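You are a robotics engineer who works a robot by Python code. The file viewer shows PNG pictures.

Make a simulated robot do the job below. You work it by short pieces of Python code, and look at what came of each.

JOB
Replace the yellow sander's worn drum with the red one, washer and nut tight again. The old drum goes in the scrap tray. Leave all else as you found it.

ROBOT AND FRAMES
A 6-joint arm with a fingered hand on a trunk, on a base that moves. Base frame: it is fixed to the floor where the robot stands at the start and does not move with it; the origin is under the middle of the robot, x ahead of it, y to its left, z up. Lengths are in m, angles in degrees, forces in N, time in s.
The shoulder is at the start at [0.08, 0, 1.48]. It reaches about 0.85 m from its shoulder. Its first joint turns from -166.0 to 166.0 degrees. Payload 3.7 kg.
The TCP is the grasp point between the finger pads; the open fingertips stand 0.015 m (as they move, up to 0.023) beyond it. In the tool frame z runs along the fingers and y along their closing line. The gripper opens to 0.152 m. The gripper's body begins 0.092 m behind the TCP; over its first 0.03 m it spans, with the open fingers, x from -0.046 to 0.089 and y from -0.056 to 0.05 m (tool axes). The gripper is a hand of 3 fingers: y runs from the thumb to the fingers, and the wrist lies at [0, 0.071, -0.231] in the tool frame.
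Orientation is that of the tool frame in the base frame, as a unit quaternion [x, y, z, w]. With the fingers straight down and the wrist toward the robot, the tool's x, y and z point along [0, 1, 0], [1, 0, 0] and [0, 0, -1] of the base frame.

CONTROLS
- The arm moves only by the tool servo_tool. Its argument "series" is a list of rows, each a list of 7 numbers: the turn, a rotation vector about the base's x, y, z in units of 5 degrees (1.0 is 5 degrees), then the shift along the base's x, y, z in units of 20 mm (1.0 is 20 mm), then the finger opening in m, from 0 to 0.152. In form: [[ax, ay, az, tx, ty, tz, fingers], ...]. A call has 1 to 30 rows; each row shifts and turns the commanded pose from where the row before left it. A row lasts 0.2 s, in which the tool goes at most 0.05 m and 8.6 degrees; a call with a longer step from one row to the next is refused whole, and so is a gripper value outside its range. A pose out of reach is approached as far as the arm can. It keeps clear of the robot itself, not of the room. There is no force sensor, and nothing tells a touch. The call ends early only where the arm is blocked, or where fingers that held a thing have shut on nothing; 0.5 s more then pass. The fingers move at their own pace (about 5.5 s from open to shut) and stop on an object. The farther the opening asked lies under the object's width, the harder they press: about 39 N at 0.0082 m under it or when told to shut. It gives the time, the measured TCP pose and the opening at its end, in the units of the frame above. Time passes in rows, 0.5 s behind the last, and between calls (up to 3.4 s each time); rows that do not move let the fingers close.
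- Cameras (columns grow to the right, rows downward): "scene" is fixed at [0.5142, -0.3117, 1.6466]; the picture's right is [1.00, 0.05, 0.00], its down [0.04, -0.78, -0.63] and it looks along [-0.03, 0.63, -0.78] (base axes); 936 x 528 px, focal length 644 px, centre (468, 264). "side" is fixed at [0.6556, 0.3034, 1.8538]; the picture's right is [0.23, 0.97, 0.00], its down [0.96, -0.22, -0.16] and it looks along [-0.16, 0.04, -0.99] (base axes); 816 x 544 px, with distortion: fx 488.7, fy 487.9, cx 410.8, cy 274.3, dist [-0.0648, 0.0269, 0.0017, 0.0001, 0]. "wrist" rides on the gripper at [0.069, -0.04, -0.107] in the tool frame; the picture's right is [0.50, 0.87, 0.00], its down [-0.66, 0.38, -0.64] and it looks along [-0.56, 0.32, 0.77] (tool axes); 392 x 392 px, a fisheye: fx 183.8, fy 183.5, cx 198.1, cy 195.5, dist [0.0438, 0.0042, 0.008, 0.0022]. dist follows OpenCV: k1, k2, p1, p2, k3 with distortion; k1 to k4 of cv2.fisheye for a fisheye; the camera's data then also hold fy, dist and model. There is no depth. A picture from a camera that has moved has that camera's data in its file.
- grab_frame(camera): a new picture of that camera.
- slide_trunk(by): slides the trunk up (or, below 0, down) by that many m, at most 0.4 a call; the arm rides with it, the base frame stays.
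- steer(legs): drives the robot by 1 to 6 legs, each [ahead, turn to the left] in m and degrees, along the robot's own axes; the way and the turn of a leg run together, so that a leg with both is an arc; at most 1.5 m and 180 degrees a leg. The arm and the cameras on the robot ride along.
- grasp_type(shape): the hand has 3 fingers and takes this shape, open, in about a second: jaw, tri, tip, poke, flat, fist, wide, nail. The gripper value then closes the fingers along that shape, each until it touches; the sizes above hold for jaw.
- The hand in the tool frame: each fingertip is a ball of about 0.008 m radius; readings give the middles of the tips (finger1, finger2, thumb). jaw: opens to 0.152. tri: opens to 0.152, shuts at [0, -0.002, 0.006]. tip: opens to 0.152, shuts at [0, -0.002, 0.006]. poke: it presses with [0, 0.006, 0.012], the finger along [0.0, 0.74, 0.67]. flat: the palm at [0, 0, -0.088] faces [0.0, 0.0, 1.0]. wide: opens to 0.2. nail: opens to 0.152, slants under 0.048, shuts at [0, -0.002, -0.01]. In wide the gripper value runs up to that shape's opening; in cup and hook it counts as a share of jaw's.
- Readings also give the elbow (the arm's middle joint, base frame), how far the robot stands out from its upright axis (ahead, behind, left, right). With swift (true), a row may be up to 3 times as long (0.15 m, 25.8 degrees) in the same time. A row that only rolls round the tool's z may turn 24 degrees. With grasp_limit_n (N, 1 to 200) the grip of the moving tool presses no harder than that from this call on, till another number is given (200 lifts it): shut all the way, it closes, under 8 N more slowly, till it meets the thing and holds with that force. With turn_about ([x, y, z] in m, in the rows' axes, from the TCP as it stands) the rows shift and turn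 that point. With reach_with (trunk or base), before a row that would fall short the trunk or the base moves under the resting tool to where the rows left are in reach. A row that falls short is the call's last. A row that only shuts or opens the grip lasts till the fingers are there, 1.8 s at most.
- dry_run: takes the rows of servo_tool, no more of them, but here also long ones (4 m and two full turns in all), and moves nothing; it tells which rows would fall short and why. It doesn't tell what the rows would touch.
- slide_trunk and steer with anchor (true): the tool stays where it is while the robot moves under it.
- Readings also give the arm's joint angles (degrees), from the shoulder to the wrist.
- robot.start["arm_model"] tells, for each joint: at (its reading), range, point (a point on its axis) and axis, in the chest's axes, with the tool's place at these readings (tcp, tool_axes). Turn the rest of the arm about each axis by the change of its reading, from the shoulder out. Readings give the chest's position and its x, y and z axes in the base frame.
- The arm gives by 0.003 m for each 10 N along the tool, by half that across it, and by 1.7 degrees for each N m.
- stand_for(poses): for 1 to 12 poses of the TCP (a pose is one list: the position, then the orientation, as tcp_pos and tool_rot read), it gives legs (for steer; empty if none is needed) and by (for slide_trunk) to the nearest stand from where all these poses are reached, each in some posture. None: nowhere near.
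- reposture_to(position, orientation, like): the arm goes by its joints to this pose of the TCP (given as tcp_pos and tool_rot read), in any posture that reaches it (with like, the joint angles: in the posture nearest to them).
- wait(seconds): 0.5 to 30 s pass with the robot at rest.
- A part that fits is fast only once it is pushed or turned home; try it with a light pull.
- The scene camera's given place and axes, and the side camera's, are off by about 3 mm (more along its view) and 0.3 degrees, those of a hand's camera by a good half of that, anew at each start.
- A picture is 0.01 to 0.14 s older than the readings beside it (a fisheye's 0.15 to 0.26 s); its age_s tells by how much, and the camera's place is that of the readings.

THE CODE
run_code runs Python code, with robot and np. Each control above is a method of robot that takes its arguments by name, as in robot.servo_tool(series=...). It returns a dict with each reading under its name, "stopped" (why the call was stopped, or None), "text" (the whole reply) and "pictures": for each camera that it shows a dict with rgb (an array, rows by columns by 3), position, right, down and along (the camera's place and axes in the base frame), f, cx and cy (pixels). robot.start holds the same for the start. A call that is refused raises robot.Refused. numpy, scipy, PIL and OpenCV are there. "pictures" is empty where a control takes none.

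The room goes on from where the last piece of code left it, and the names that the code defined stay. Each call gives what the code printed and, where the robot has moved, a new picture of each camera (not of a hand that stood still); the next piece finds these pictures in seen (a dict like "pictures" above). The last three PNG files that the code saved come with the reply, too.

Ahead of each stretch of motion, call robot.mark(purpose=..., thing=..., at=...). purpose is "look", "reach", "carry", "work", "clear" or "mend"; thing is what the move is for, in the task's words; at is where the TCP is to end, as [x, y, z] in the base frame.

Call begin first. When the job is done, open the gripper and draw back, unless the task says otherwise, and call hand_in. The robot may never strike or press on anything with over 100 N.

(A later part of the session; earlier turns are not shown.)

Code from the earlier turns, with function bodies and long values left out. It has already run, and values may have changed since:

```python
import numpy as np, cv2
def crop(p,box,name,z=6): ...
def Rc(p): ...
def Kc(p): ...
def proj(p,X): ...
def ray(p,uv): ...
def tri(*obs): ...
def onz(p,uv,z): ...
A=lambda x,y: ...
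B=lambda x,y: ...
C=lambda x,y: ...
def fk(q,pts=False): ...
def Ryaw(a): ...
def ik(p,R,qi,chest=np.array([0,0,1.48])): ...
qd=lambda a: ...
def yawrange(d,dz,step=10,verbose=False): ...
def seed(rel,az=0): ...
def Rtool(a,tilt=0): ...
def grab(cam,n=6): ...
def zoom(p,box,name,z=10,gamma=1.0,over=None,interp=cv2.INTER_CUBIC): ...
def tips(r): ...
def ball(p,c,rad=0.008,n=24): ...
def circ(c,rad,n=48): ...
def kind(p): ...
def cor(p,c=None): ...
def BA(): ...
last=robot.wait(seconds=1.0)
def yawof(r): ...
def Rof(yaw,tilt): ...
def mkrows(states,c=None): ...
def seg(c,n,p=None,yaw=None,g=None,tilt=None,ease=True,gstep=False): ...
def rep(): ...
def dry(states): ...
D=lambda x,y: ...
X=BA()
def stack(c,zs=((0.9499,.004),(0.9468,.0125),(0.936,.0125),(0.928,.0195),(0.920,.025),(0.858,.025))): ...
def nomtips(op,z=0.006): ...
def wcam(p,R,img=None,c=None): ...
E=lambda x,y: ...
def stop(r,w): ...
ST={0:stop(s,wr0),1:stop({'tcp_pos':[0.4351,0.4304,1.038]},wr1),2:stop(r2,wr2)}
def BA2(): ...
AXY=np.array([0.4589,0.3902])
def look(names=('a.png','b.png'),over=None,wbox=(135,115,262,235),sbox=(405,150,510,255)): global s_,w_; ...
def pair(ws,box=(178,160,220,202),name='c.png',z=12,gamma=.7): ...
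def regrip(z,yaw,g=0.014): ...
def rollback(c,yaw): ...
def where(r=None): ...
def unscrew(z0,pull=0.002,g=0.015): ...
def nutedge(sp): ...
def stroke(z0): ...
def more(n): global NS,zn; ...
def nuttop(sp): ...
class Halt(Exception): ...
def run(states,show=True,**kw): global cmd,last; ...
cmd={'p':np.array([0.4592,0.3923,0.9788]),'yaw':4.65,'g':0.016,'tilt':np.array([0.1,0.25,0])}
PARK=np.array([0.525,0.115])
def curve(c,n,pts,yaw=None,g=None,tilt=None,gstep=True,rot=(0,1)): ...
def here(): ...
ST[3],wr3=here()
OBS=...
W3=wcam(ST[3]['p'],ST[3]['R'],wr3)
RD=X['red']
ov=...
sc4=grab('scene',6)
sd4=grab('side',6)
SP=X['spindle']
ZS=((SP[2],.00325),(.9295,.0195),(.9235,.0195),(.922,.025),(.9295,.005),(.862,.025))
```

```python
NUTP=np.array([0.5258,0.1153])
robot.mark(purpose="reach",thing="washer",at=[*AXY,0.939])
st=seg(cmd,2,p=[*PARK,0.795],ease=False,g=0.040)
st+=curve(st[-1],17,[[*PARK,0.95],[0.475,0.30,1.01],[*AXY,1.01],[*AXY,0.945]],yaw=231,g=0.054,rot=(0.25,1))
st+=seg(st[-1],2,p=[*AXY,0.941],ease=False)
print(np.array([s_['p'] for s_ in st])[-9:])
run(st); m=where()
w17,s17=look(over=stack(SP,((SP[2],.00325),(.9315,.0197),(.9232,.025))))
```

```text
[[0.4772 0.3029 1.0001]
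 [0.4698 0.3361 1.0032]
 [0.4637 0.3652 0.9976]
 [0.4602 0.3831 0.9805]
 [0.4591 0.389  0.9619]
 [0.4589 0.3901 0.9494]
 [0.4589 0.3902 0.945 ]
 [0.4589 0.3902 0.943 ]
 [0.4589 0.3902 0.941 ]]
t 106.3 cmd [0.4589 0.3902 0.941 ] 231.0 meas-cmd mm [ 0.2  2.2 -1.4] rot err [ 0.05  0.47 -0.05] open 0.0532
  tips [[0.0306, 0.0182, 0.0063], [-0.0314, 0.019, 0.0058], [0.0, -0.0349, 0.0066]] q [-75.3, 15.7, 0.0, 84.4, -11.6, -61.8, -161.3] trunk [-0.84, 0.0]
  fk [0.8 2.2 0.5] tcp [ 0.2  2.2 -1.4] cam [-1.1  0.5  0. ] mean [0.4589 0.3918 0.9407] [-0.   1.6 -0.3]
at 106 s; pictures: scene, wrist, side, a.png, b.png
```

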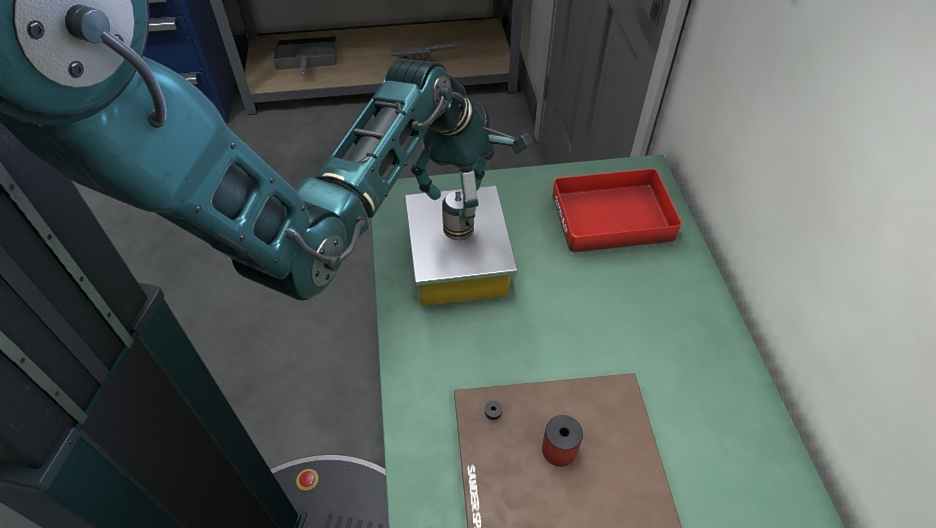

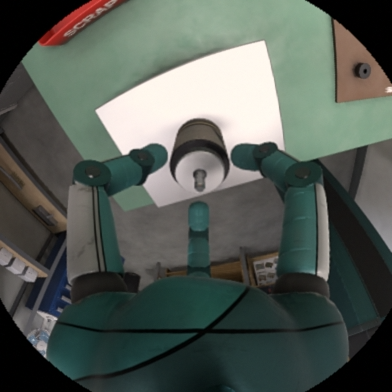

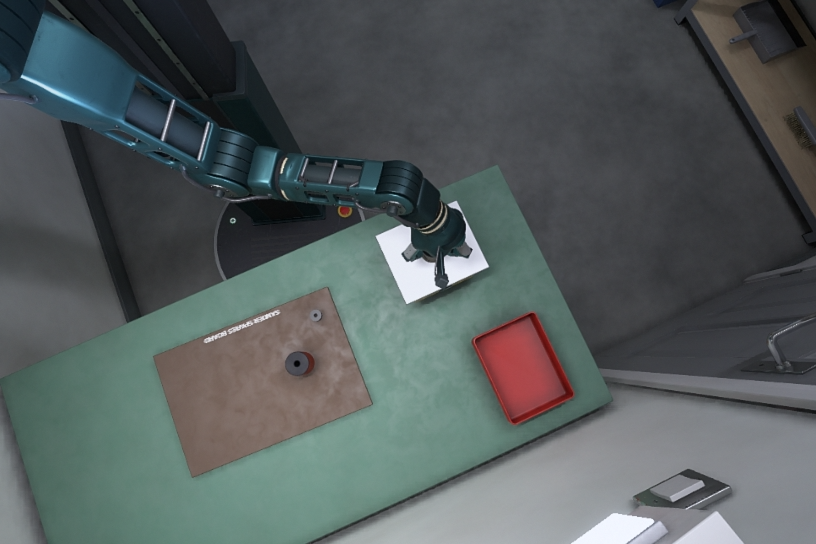

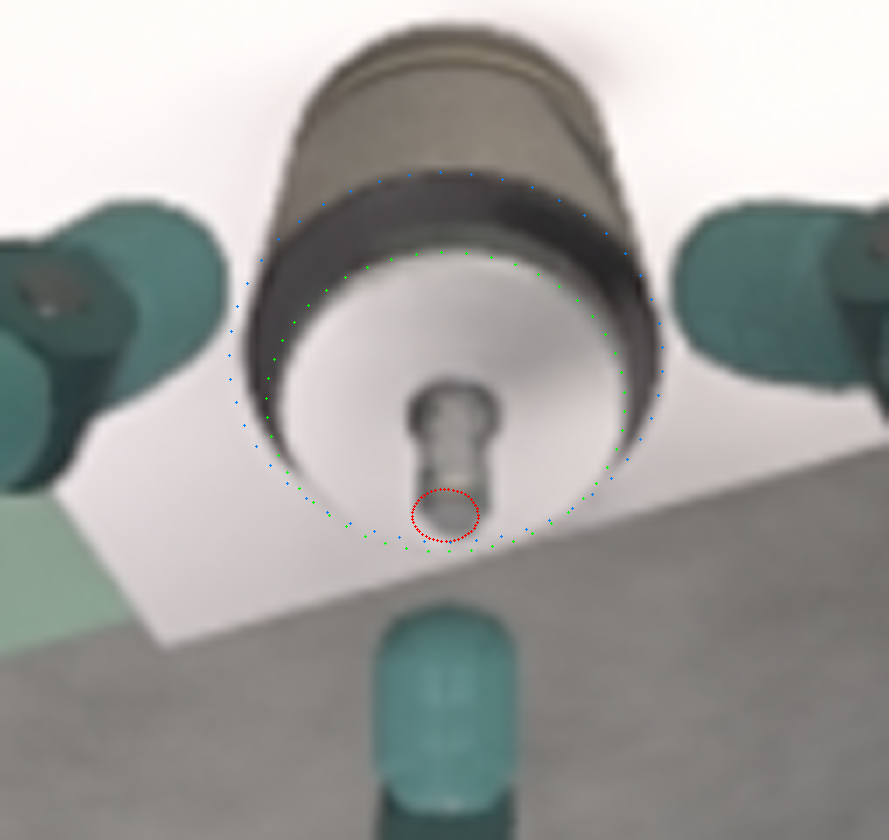

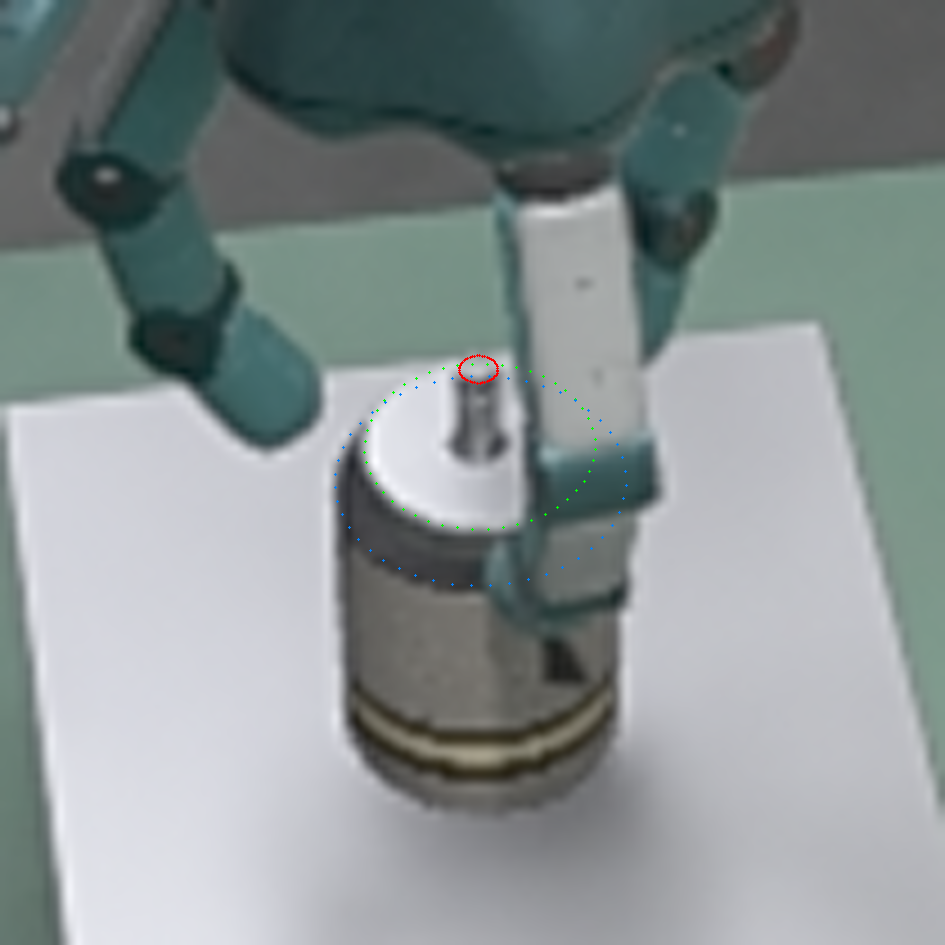

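```python
cmd['p']=np.array([0.4590,0.3910,0.9408])
st=seg(cmd,2,p=[*AXY,0.9386],ease=False,g=0.050,gstep=True)
st+=seg(st[-1],2,g=0.030,gstep=True)
run(st,grasp_limit_n=10); m=where()
print(np.linalg.norm(np.array(last['fingertips'])[:,:2],axis=1))
w18,s18=look()
```

```text
t 108.4 cmd [0.4589 0.3902 0.9386] 231.0 meas-cmd mm [ 0.6  0.3 -0.1] rot err [ 0.04  0.47 -0.15] open 0.0358
  tips [[0.0214, 0.0118, 0.0064], [-0.0229, 0.0128, 0.0062], [0.0004, -0.0248, 0.0058]] q [-75.3, 15.4, 0.0, 84.2, -11.6, -61.4, -161.3] trunk [-0.84, 0.0]
  fk [ 0.1  0.3 -0.2] tcp [ 0.6  0.3 -0.1] cam [-0.1 -0.4 -0.5] mean [0.4591 0.3903 0.9383] [ 0.2  0.1 -0.3]
[0.0244 0.0262 0.0248]
at 108 s; pictures: scene, wrist, side, a.png, b.png
```

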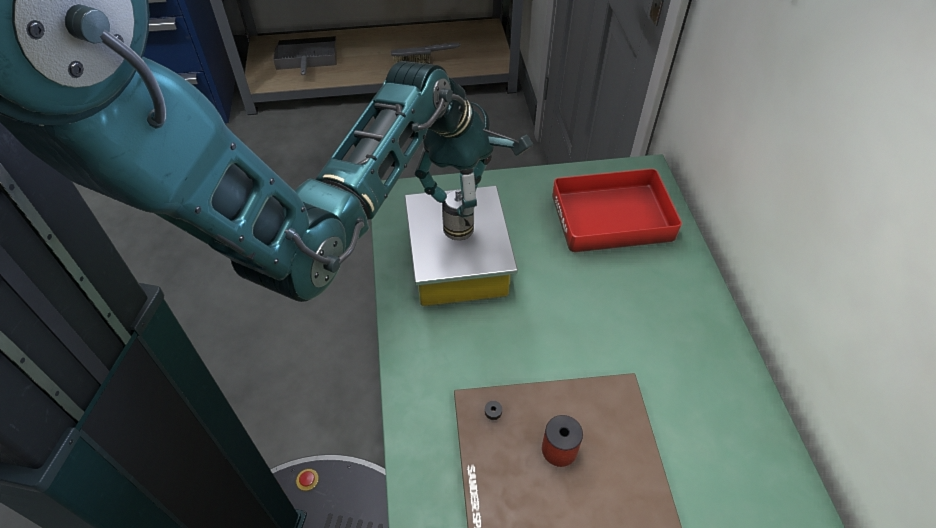

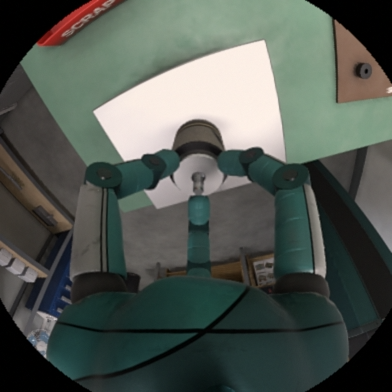

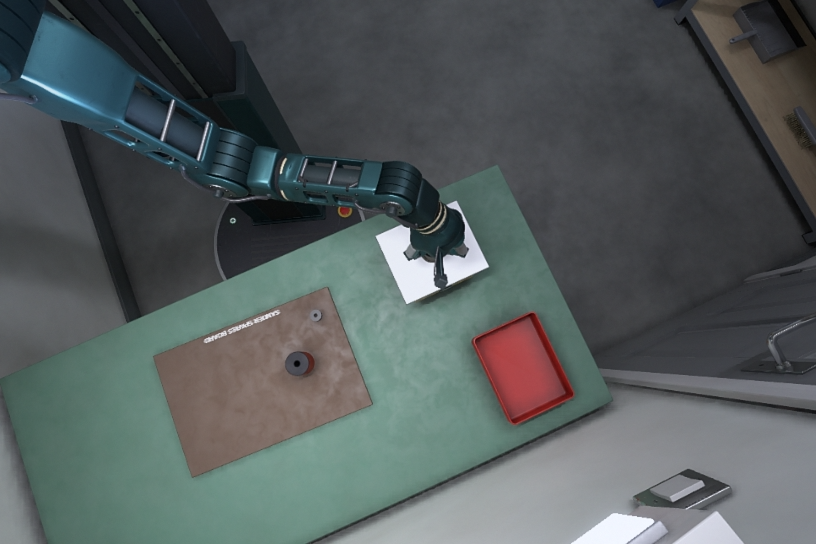

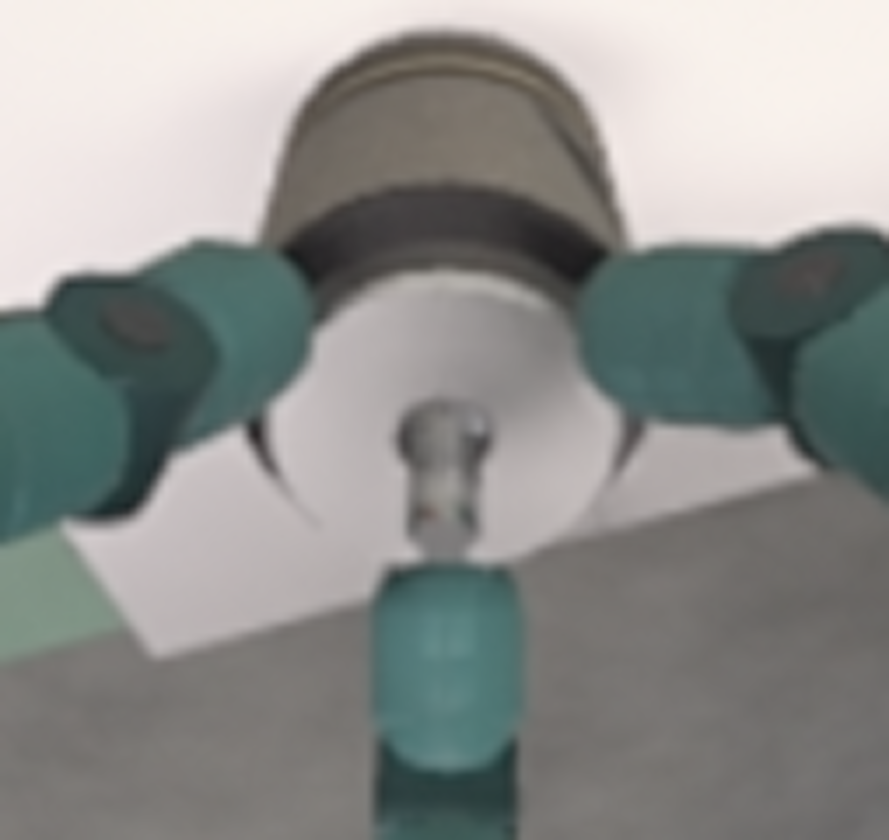

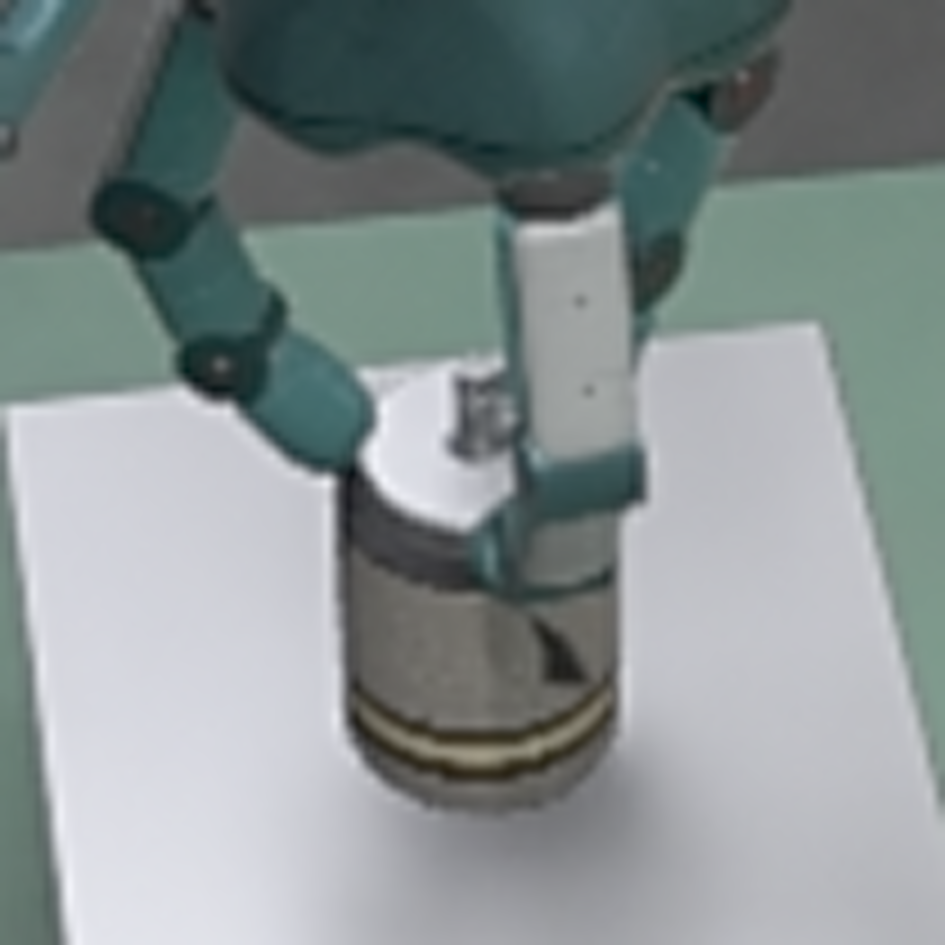

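```python
robot.mark(purpose="carry",thing="washer",at=[*NUTP,0.800])
run(seg(cmd,4,p=[*AXY,0.951])); m=where()
w19,s19=look()
pair([w18,w19],box=(160,140,238,205),z=9)
```

```text
Traceback (most recent call last):
  File "code38", line 3, in <module>
    run(seg(cmd,4,p=[*AXY,0.951])); m=where()
    ~~~^^^^^^^^^^^^^^^^^^^^^^^^^^^
  File "code28", line 13, in run
    if last['stopped'] or SHORT in last: raise Halt(last['text'])
                                         ^^^^^^^^^^^^^^^^^^^^^^^^
Halt: clock: 109.6
tcp_pos: [0.4593, 0.3907, 0.9512]
tool_rot: [0.942, -0.335, -0.004, 0.0]
opening: 0.0304
shape: jaw
fingertips: [[0.018, 0.0101, 0.0048], [-0.019, 0.0107, 0.0056], [-0.0002, -0.0222, 0.0055]]
joint angles: [-75.3, 15.6, 0.0, 86.7, -11.3, -64.0, -161.9]
elbow: [0.3165, 0.0948, 1.1612]
joints allow a turn about the tool's z of: [340.0, 0.0]
trunk travel left (down, up): [-0.84, 0.0]
robot x, y, heading: [0.1857, -0.0148, -7.7]
stands out: [0.325, 0.268, 0.5, 0.304]
chest position: [0.1876, -0.0117, 1.4796]
chest axes: [[0.9905, -0.1376, 0.0], [0.1376, 0.9905, -0.0003], [0.0, 0.0003, 1.0]]
stopped in row 4: the held thing left the tool; the commanded pose is now the measured one
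at 110 s; pictures: scene, wrist, side
```

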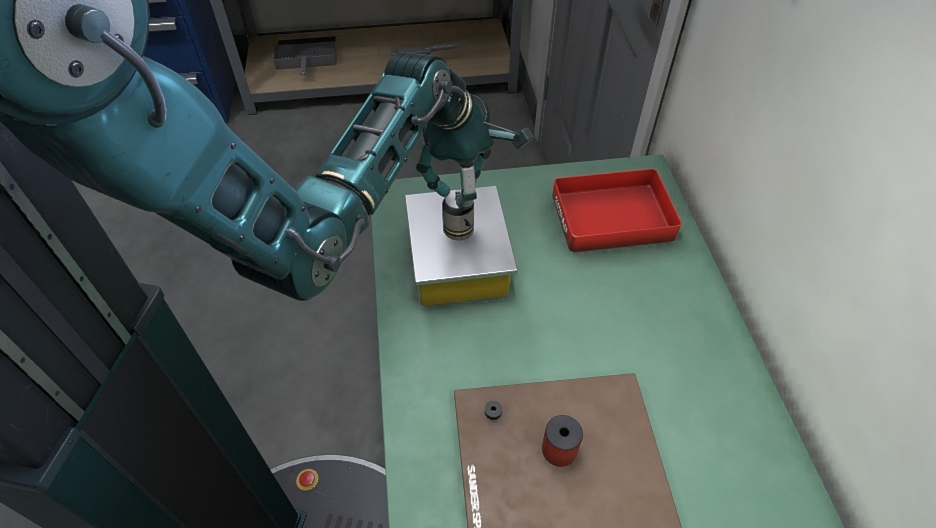

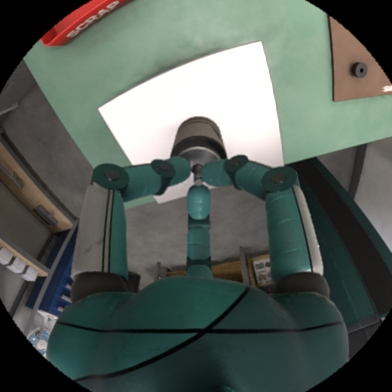

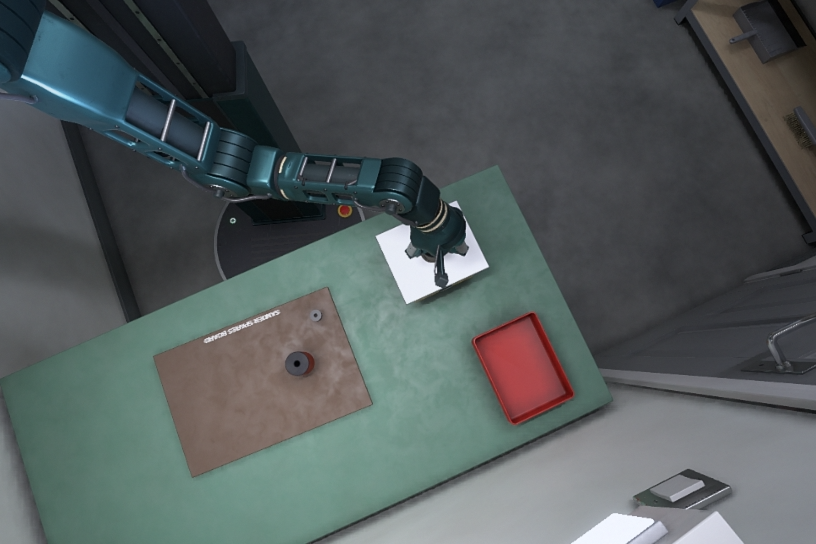

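```python
m=where()
w19,s19=look(over=stack(SP,((SP[2],.00325),(.9315,.0197),(.9232,.025))))
pair([w17,w18],box=(150,130,248,215),z=8)
```

```text
fk [0.1 1.1 0.2] tcp [0.4 0.5 0.2] cam [-1.1 -0.2 -0.9] mean [0.4587 0.3906 0.9508] [-0.2  0.4 -0.2]
at 110 s; pictures: a.png, b.png, c.png
```

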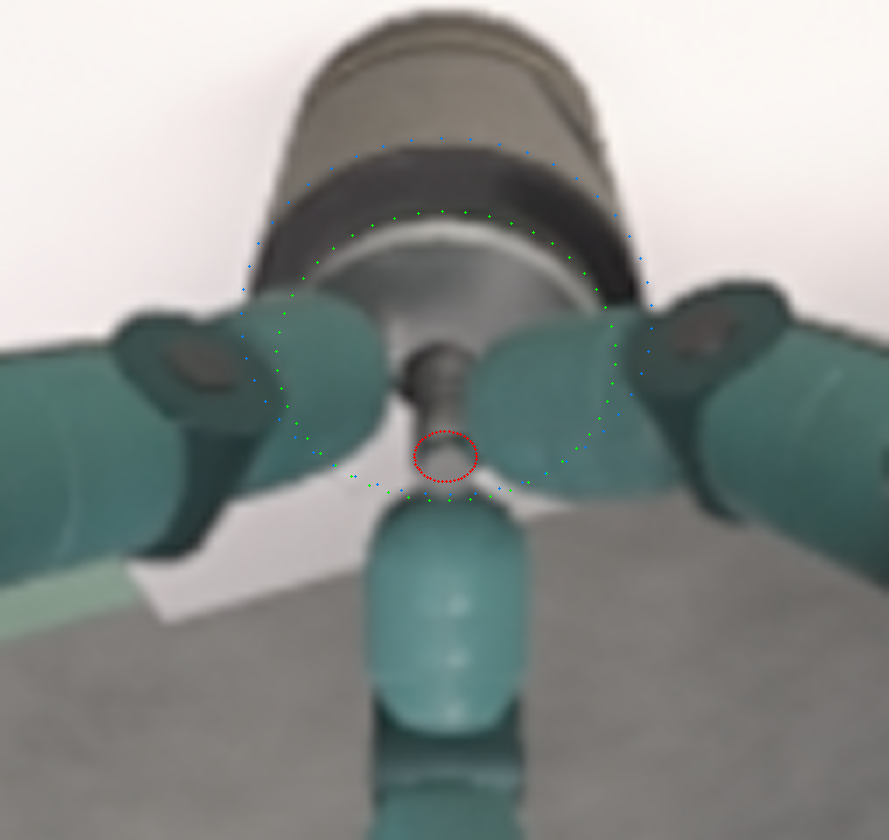

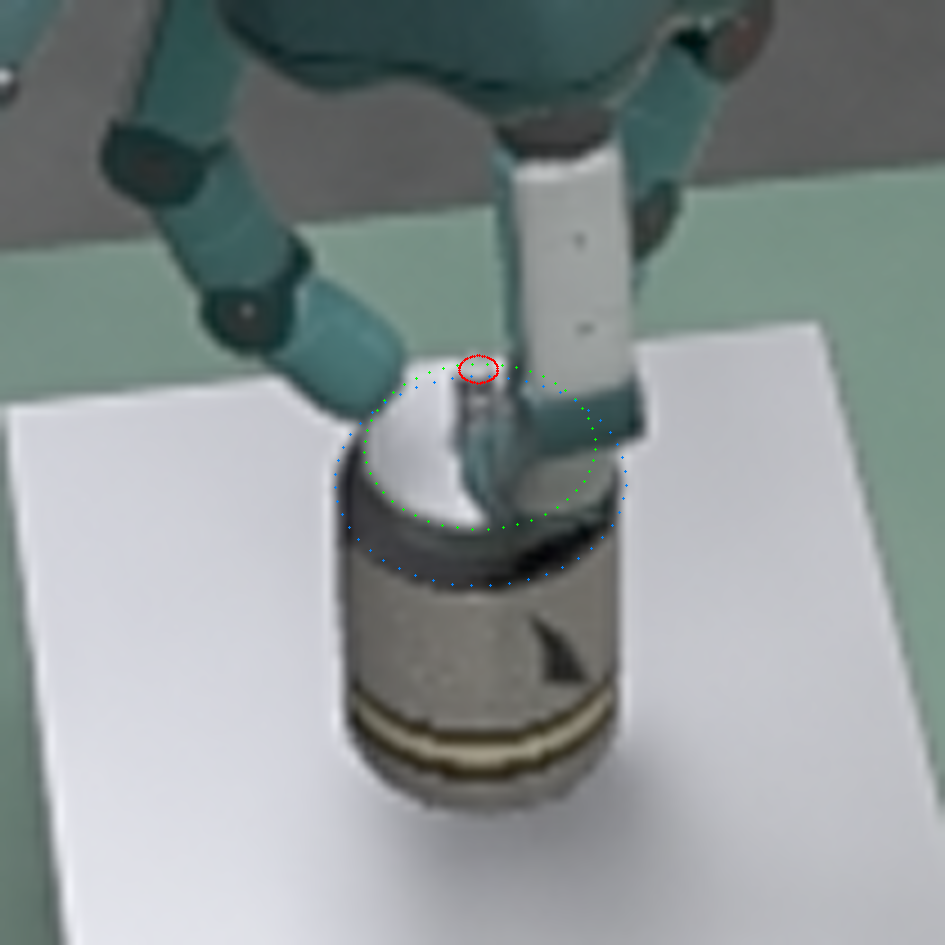

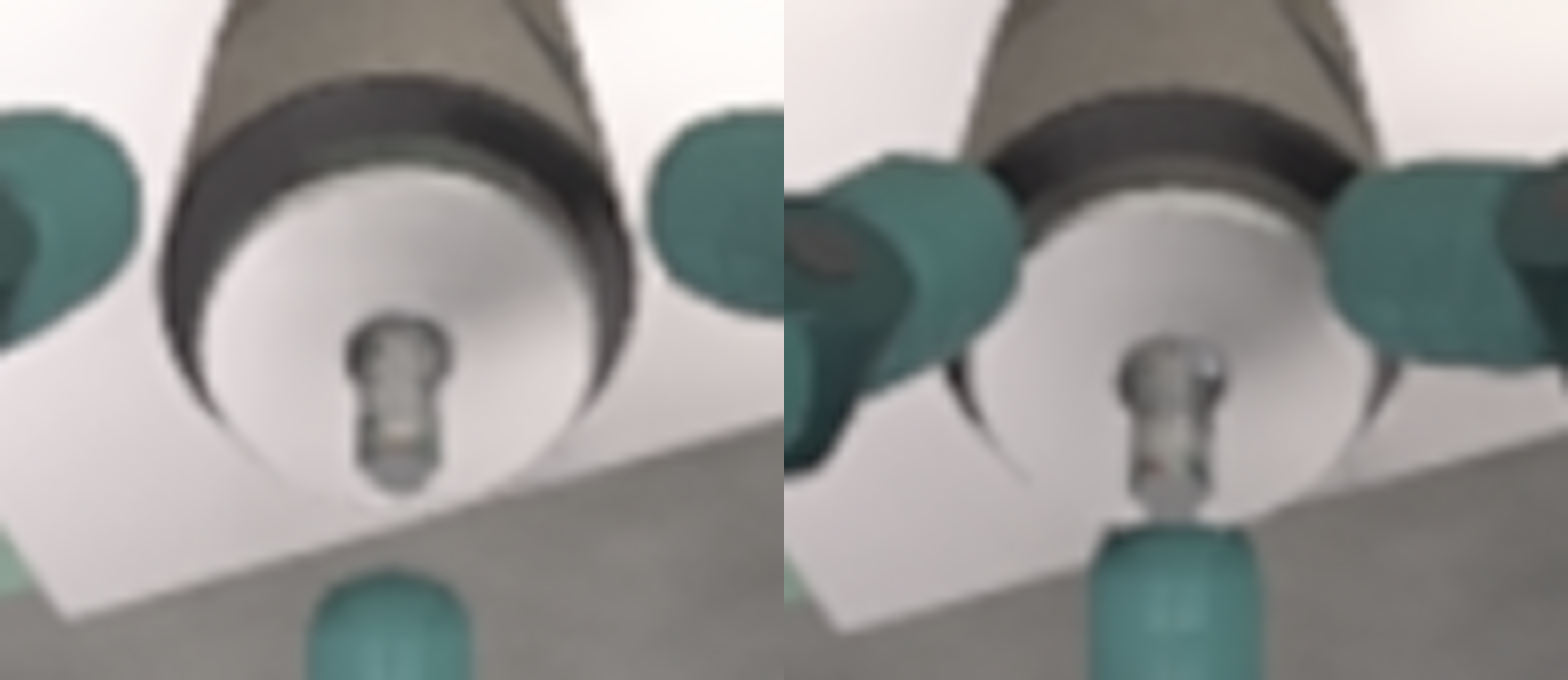

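```python
robot.mark(purpose="mend",thing="washer",at=[*AXY,0.925])
cmd['p']=np.array([0.4589,0.3905,0.9508])
run(seg(cmd,2,p=[*AXY,0.963],ease=False,g=0.045,gstep=True))
last=robot.grasp_type(shape='nail'); cmd['g']=0.152; print(last['text'])
st=seg(cmd,20,p=[*AXY,0.952],g=0.045,gstep=True)
run(st); m=where()
w20,s20=look(over=stack(SP,((SP[2],.00325),(.9315,.0197),(.9232,.025))),wbox=(110,110,290,250))
```

```text
t 110.4 cmd [0.4589 0.3902 0.963 ] 231.0 meas-cmd mm [ 0.  -0.2  0.2] rot err [ 0.04  0.47 -0.15] open 0.0459
  tips [[0.0261, 0.0151, 0.0065], [-0.0268, 0.0145, 0.0065], [0.0, -0.0316, 0.0064]] q [-75.2, 15.7, 0.0, 89.2, -11.1, -66.6, -162.5] trunk [-0.84, 0.0]
clock: 111.3
tcp_pos: [0.4588, 0.3904, 0.9632]
tool_rot: [0.942, -0.335, -0.004, 0.001]
opening: 0.1425
shape: nail
fingertips: [[0.072, 0.0419, 0.007], [-0.0724, 0.0413, 0.0068], [-0.0001, -0.0833, 0.0067]]
joint angles: [-75.2, 15.8, 0.0, 89.2, -11.1, -66.6, -162.5]
elbow: [0.3156, 0.0931, 1.1608]
trunk travel left (down, up): [-0.84, 0.0]
robot x, y, heading: [0.1857, -0.0148, -7.7]
stands out: [0.325, 0.268, 0.52, 0.304]
chest position: [0.1876, -0.0118, 1.4796]
chest axes: [[0.9905, -0.1376, 0.0], [0.1376, 0.9905, -0.0002], [0.0, 0.0002, 1.0]]
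t 117.6 cmd [0.4589 0.3902 0.952 ] 231.0 meas-cmd mm [ 1.1 -0.5 -0.1] rot err [ 0.04  0.47 -0.15] open 0.0441
  tips [[0.0264, 0.015, -0.0095], [-0.0272, 0.0155, -0.0105], [0.0, -0.0311, -0.0098]] q [-75.2, 15.6, 0.0, 87.0, -11.3, -64.3, -162.0] trunk [-0.84, 0.0]
  fk [1.  0.5 0.6] tcp [ 1.1 -0.5 -0.1] cam [-1.5 -0.7  1. ] mean [0.4591 0.39   0.9525] [ 0.2 -0.2  0.5]
at 118 s; pictures: scene, wrist, side, a.png, b.png
```

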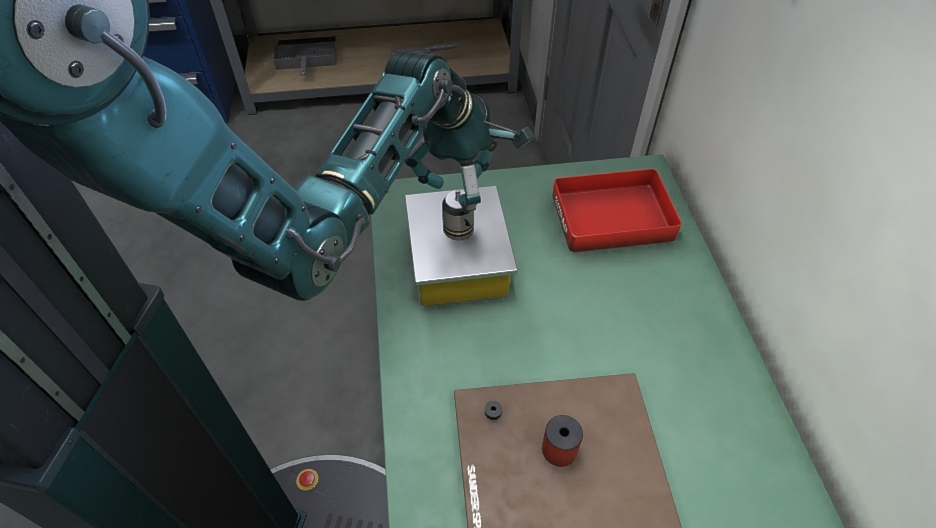

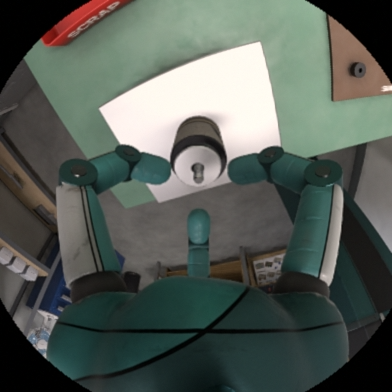

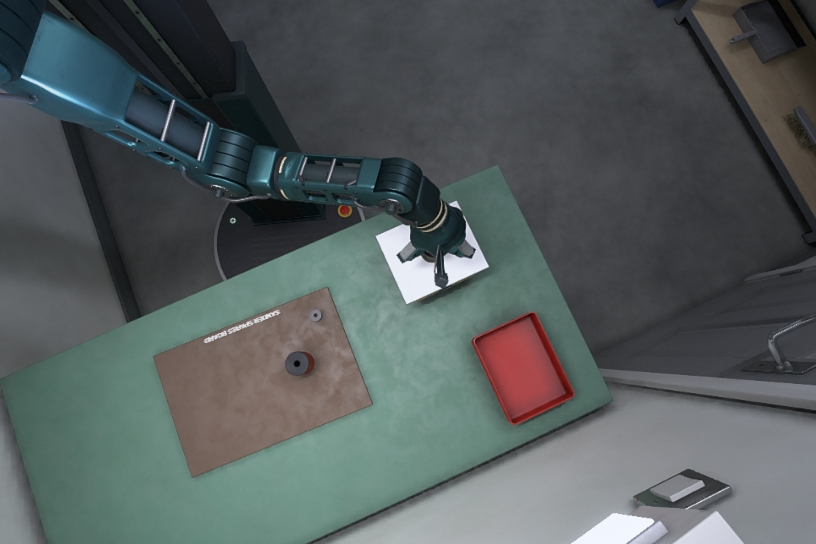

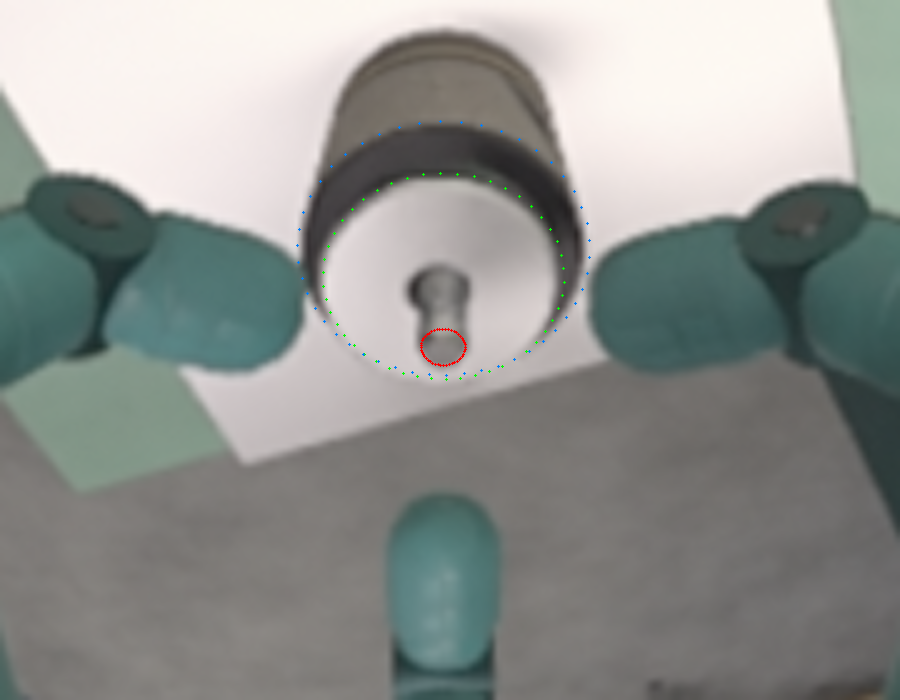

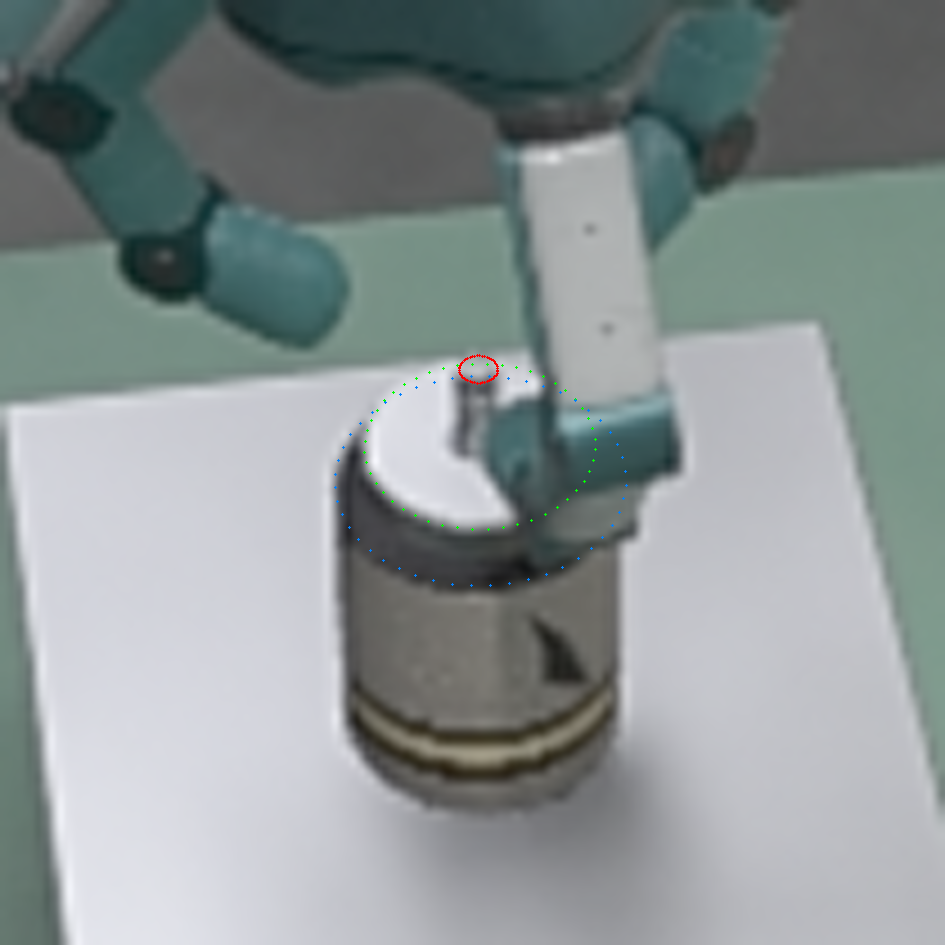

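```python
cmd['tilt']=np.array([0,0.35,0])
st=seg(cmd,7,p=[*AXY,0.9205],tilt=[0,0,0])
run(st); m=where()
print(np.linalg.norm(np.array(last['fingertips'])[:,:2],axis=1))
w21,s21=look(over=stack(SP,((SP[2],.00325),(.9315,.0197),(.9232,.025))),wbox=(130,120,270,250))
```

```text
t 119.4 cmd [0.4589 0.3902 0.9205] 231.0 meas-cmd mm [-0.4 -0.3  0.4] rot err [ 0.11 -0.04 -0.05] open 0.0441
  tips [[0.0264, 0.015, -0.0095], [-0.0272, 0.0155, -0.0105], [0.0, -0.0311, -0.0098]] q [-75.5, 15.3, 0.0, 80.4, -12.7, -57.5, -160.1] trunk [-0.84, 0.0]
  fk [0.5 0.1 0. ] tcp [-0.4 -0.3  0.4] cam [ 0.2 -0.5 -0.6] mean [0.459  0.39   0.9204] [ 0.1 -0.2 -0.1]
[0.0304 0.0313 0.0311]
at 119 s; pictures: scene, wrist, side, a.png, b.png
```

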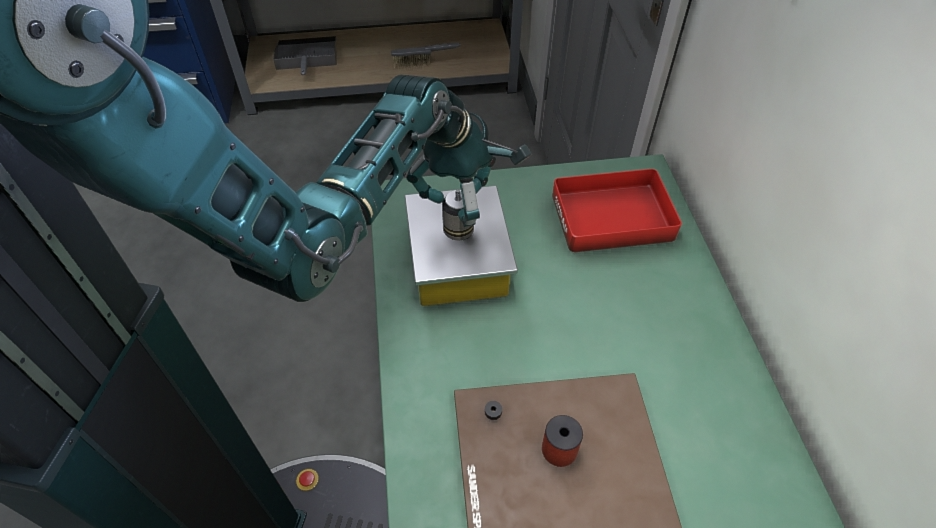

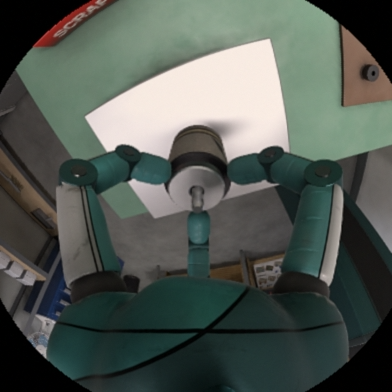

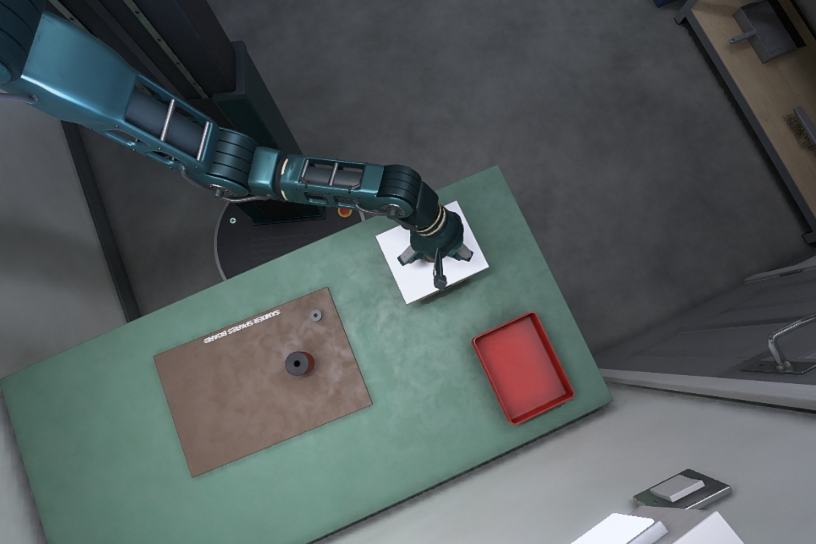

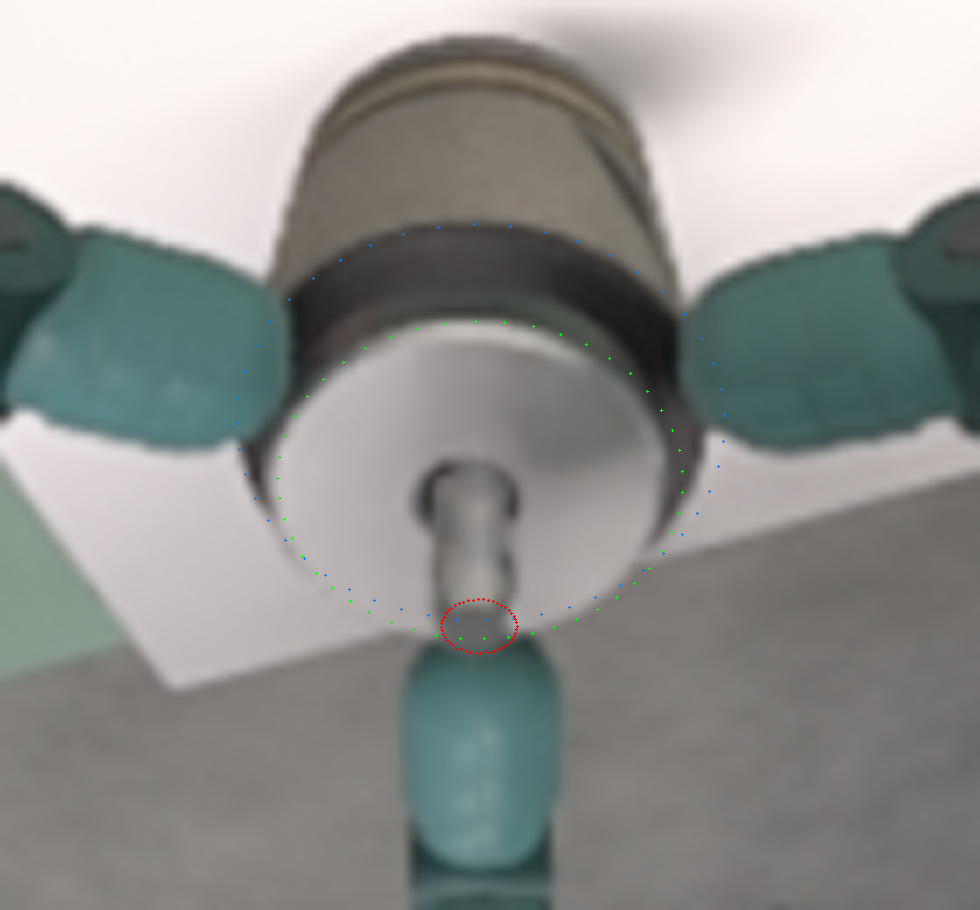

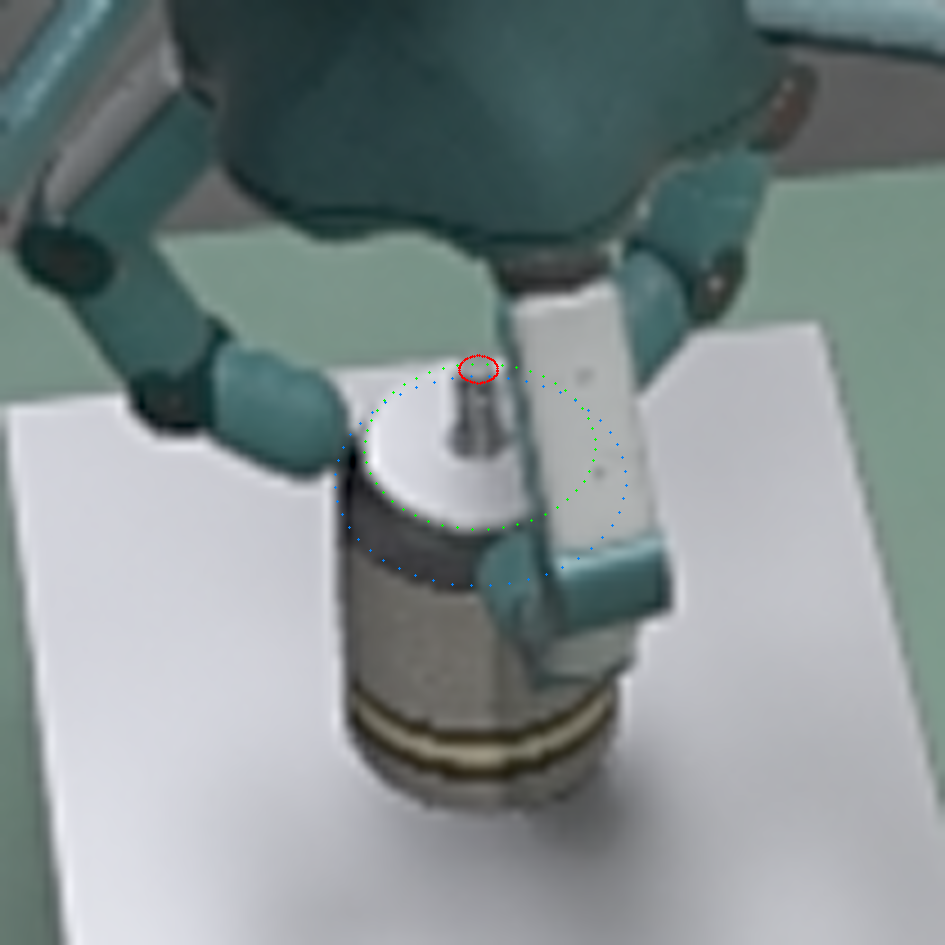

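```python
st=seg(cmd,1,p=[AXY[0],AXY[1]+0.0004,0.9205],g=0.0,gstep=True); st+=seg(st[-1],5)
run(st,grasp_limit_n=5); m=where()
print(np.linalg.norm(np.array(last['fingertips'])[:,:2],axis=1))
w22,s22=look(over=stack(SP,((SP[2],.00325),(.9315,.0197),(.9232,.025))),wbox=(130,120,270,250))
```

```text
t 121.2 cmd [0.4589 0.3906 0.9205] 231.0 meas-cmd mm [-0.2 -1.2  0.8] rot err [ 0.04  0.11 -0.05] open 0.0381
  tips [[0.0226, 0.0137, -0.0095], [-0.0233, 0.0128, -0.011], [0.0006, -0.0256, -0.0114]] q [-75.5, 15.4, 0.0, 80.4, -12.7, -57.6, -160.2] trunk [-0.84, 0.0]
  fk [ 1.  -0.1  0.8] tcp [-0.2 -1.2  0.8] cam [ 0.5 -1.4 -0.2] mean [0.4593 0.3897 0.921 ] [ 0.4 -0.9  0.5]
[0.0264 0.0266 0.0256]
at 121 s; pictures: scene, wrist, side, a.png, b.png
```

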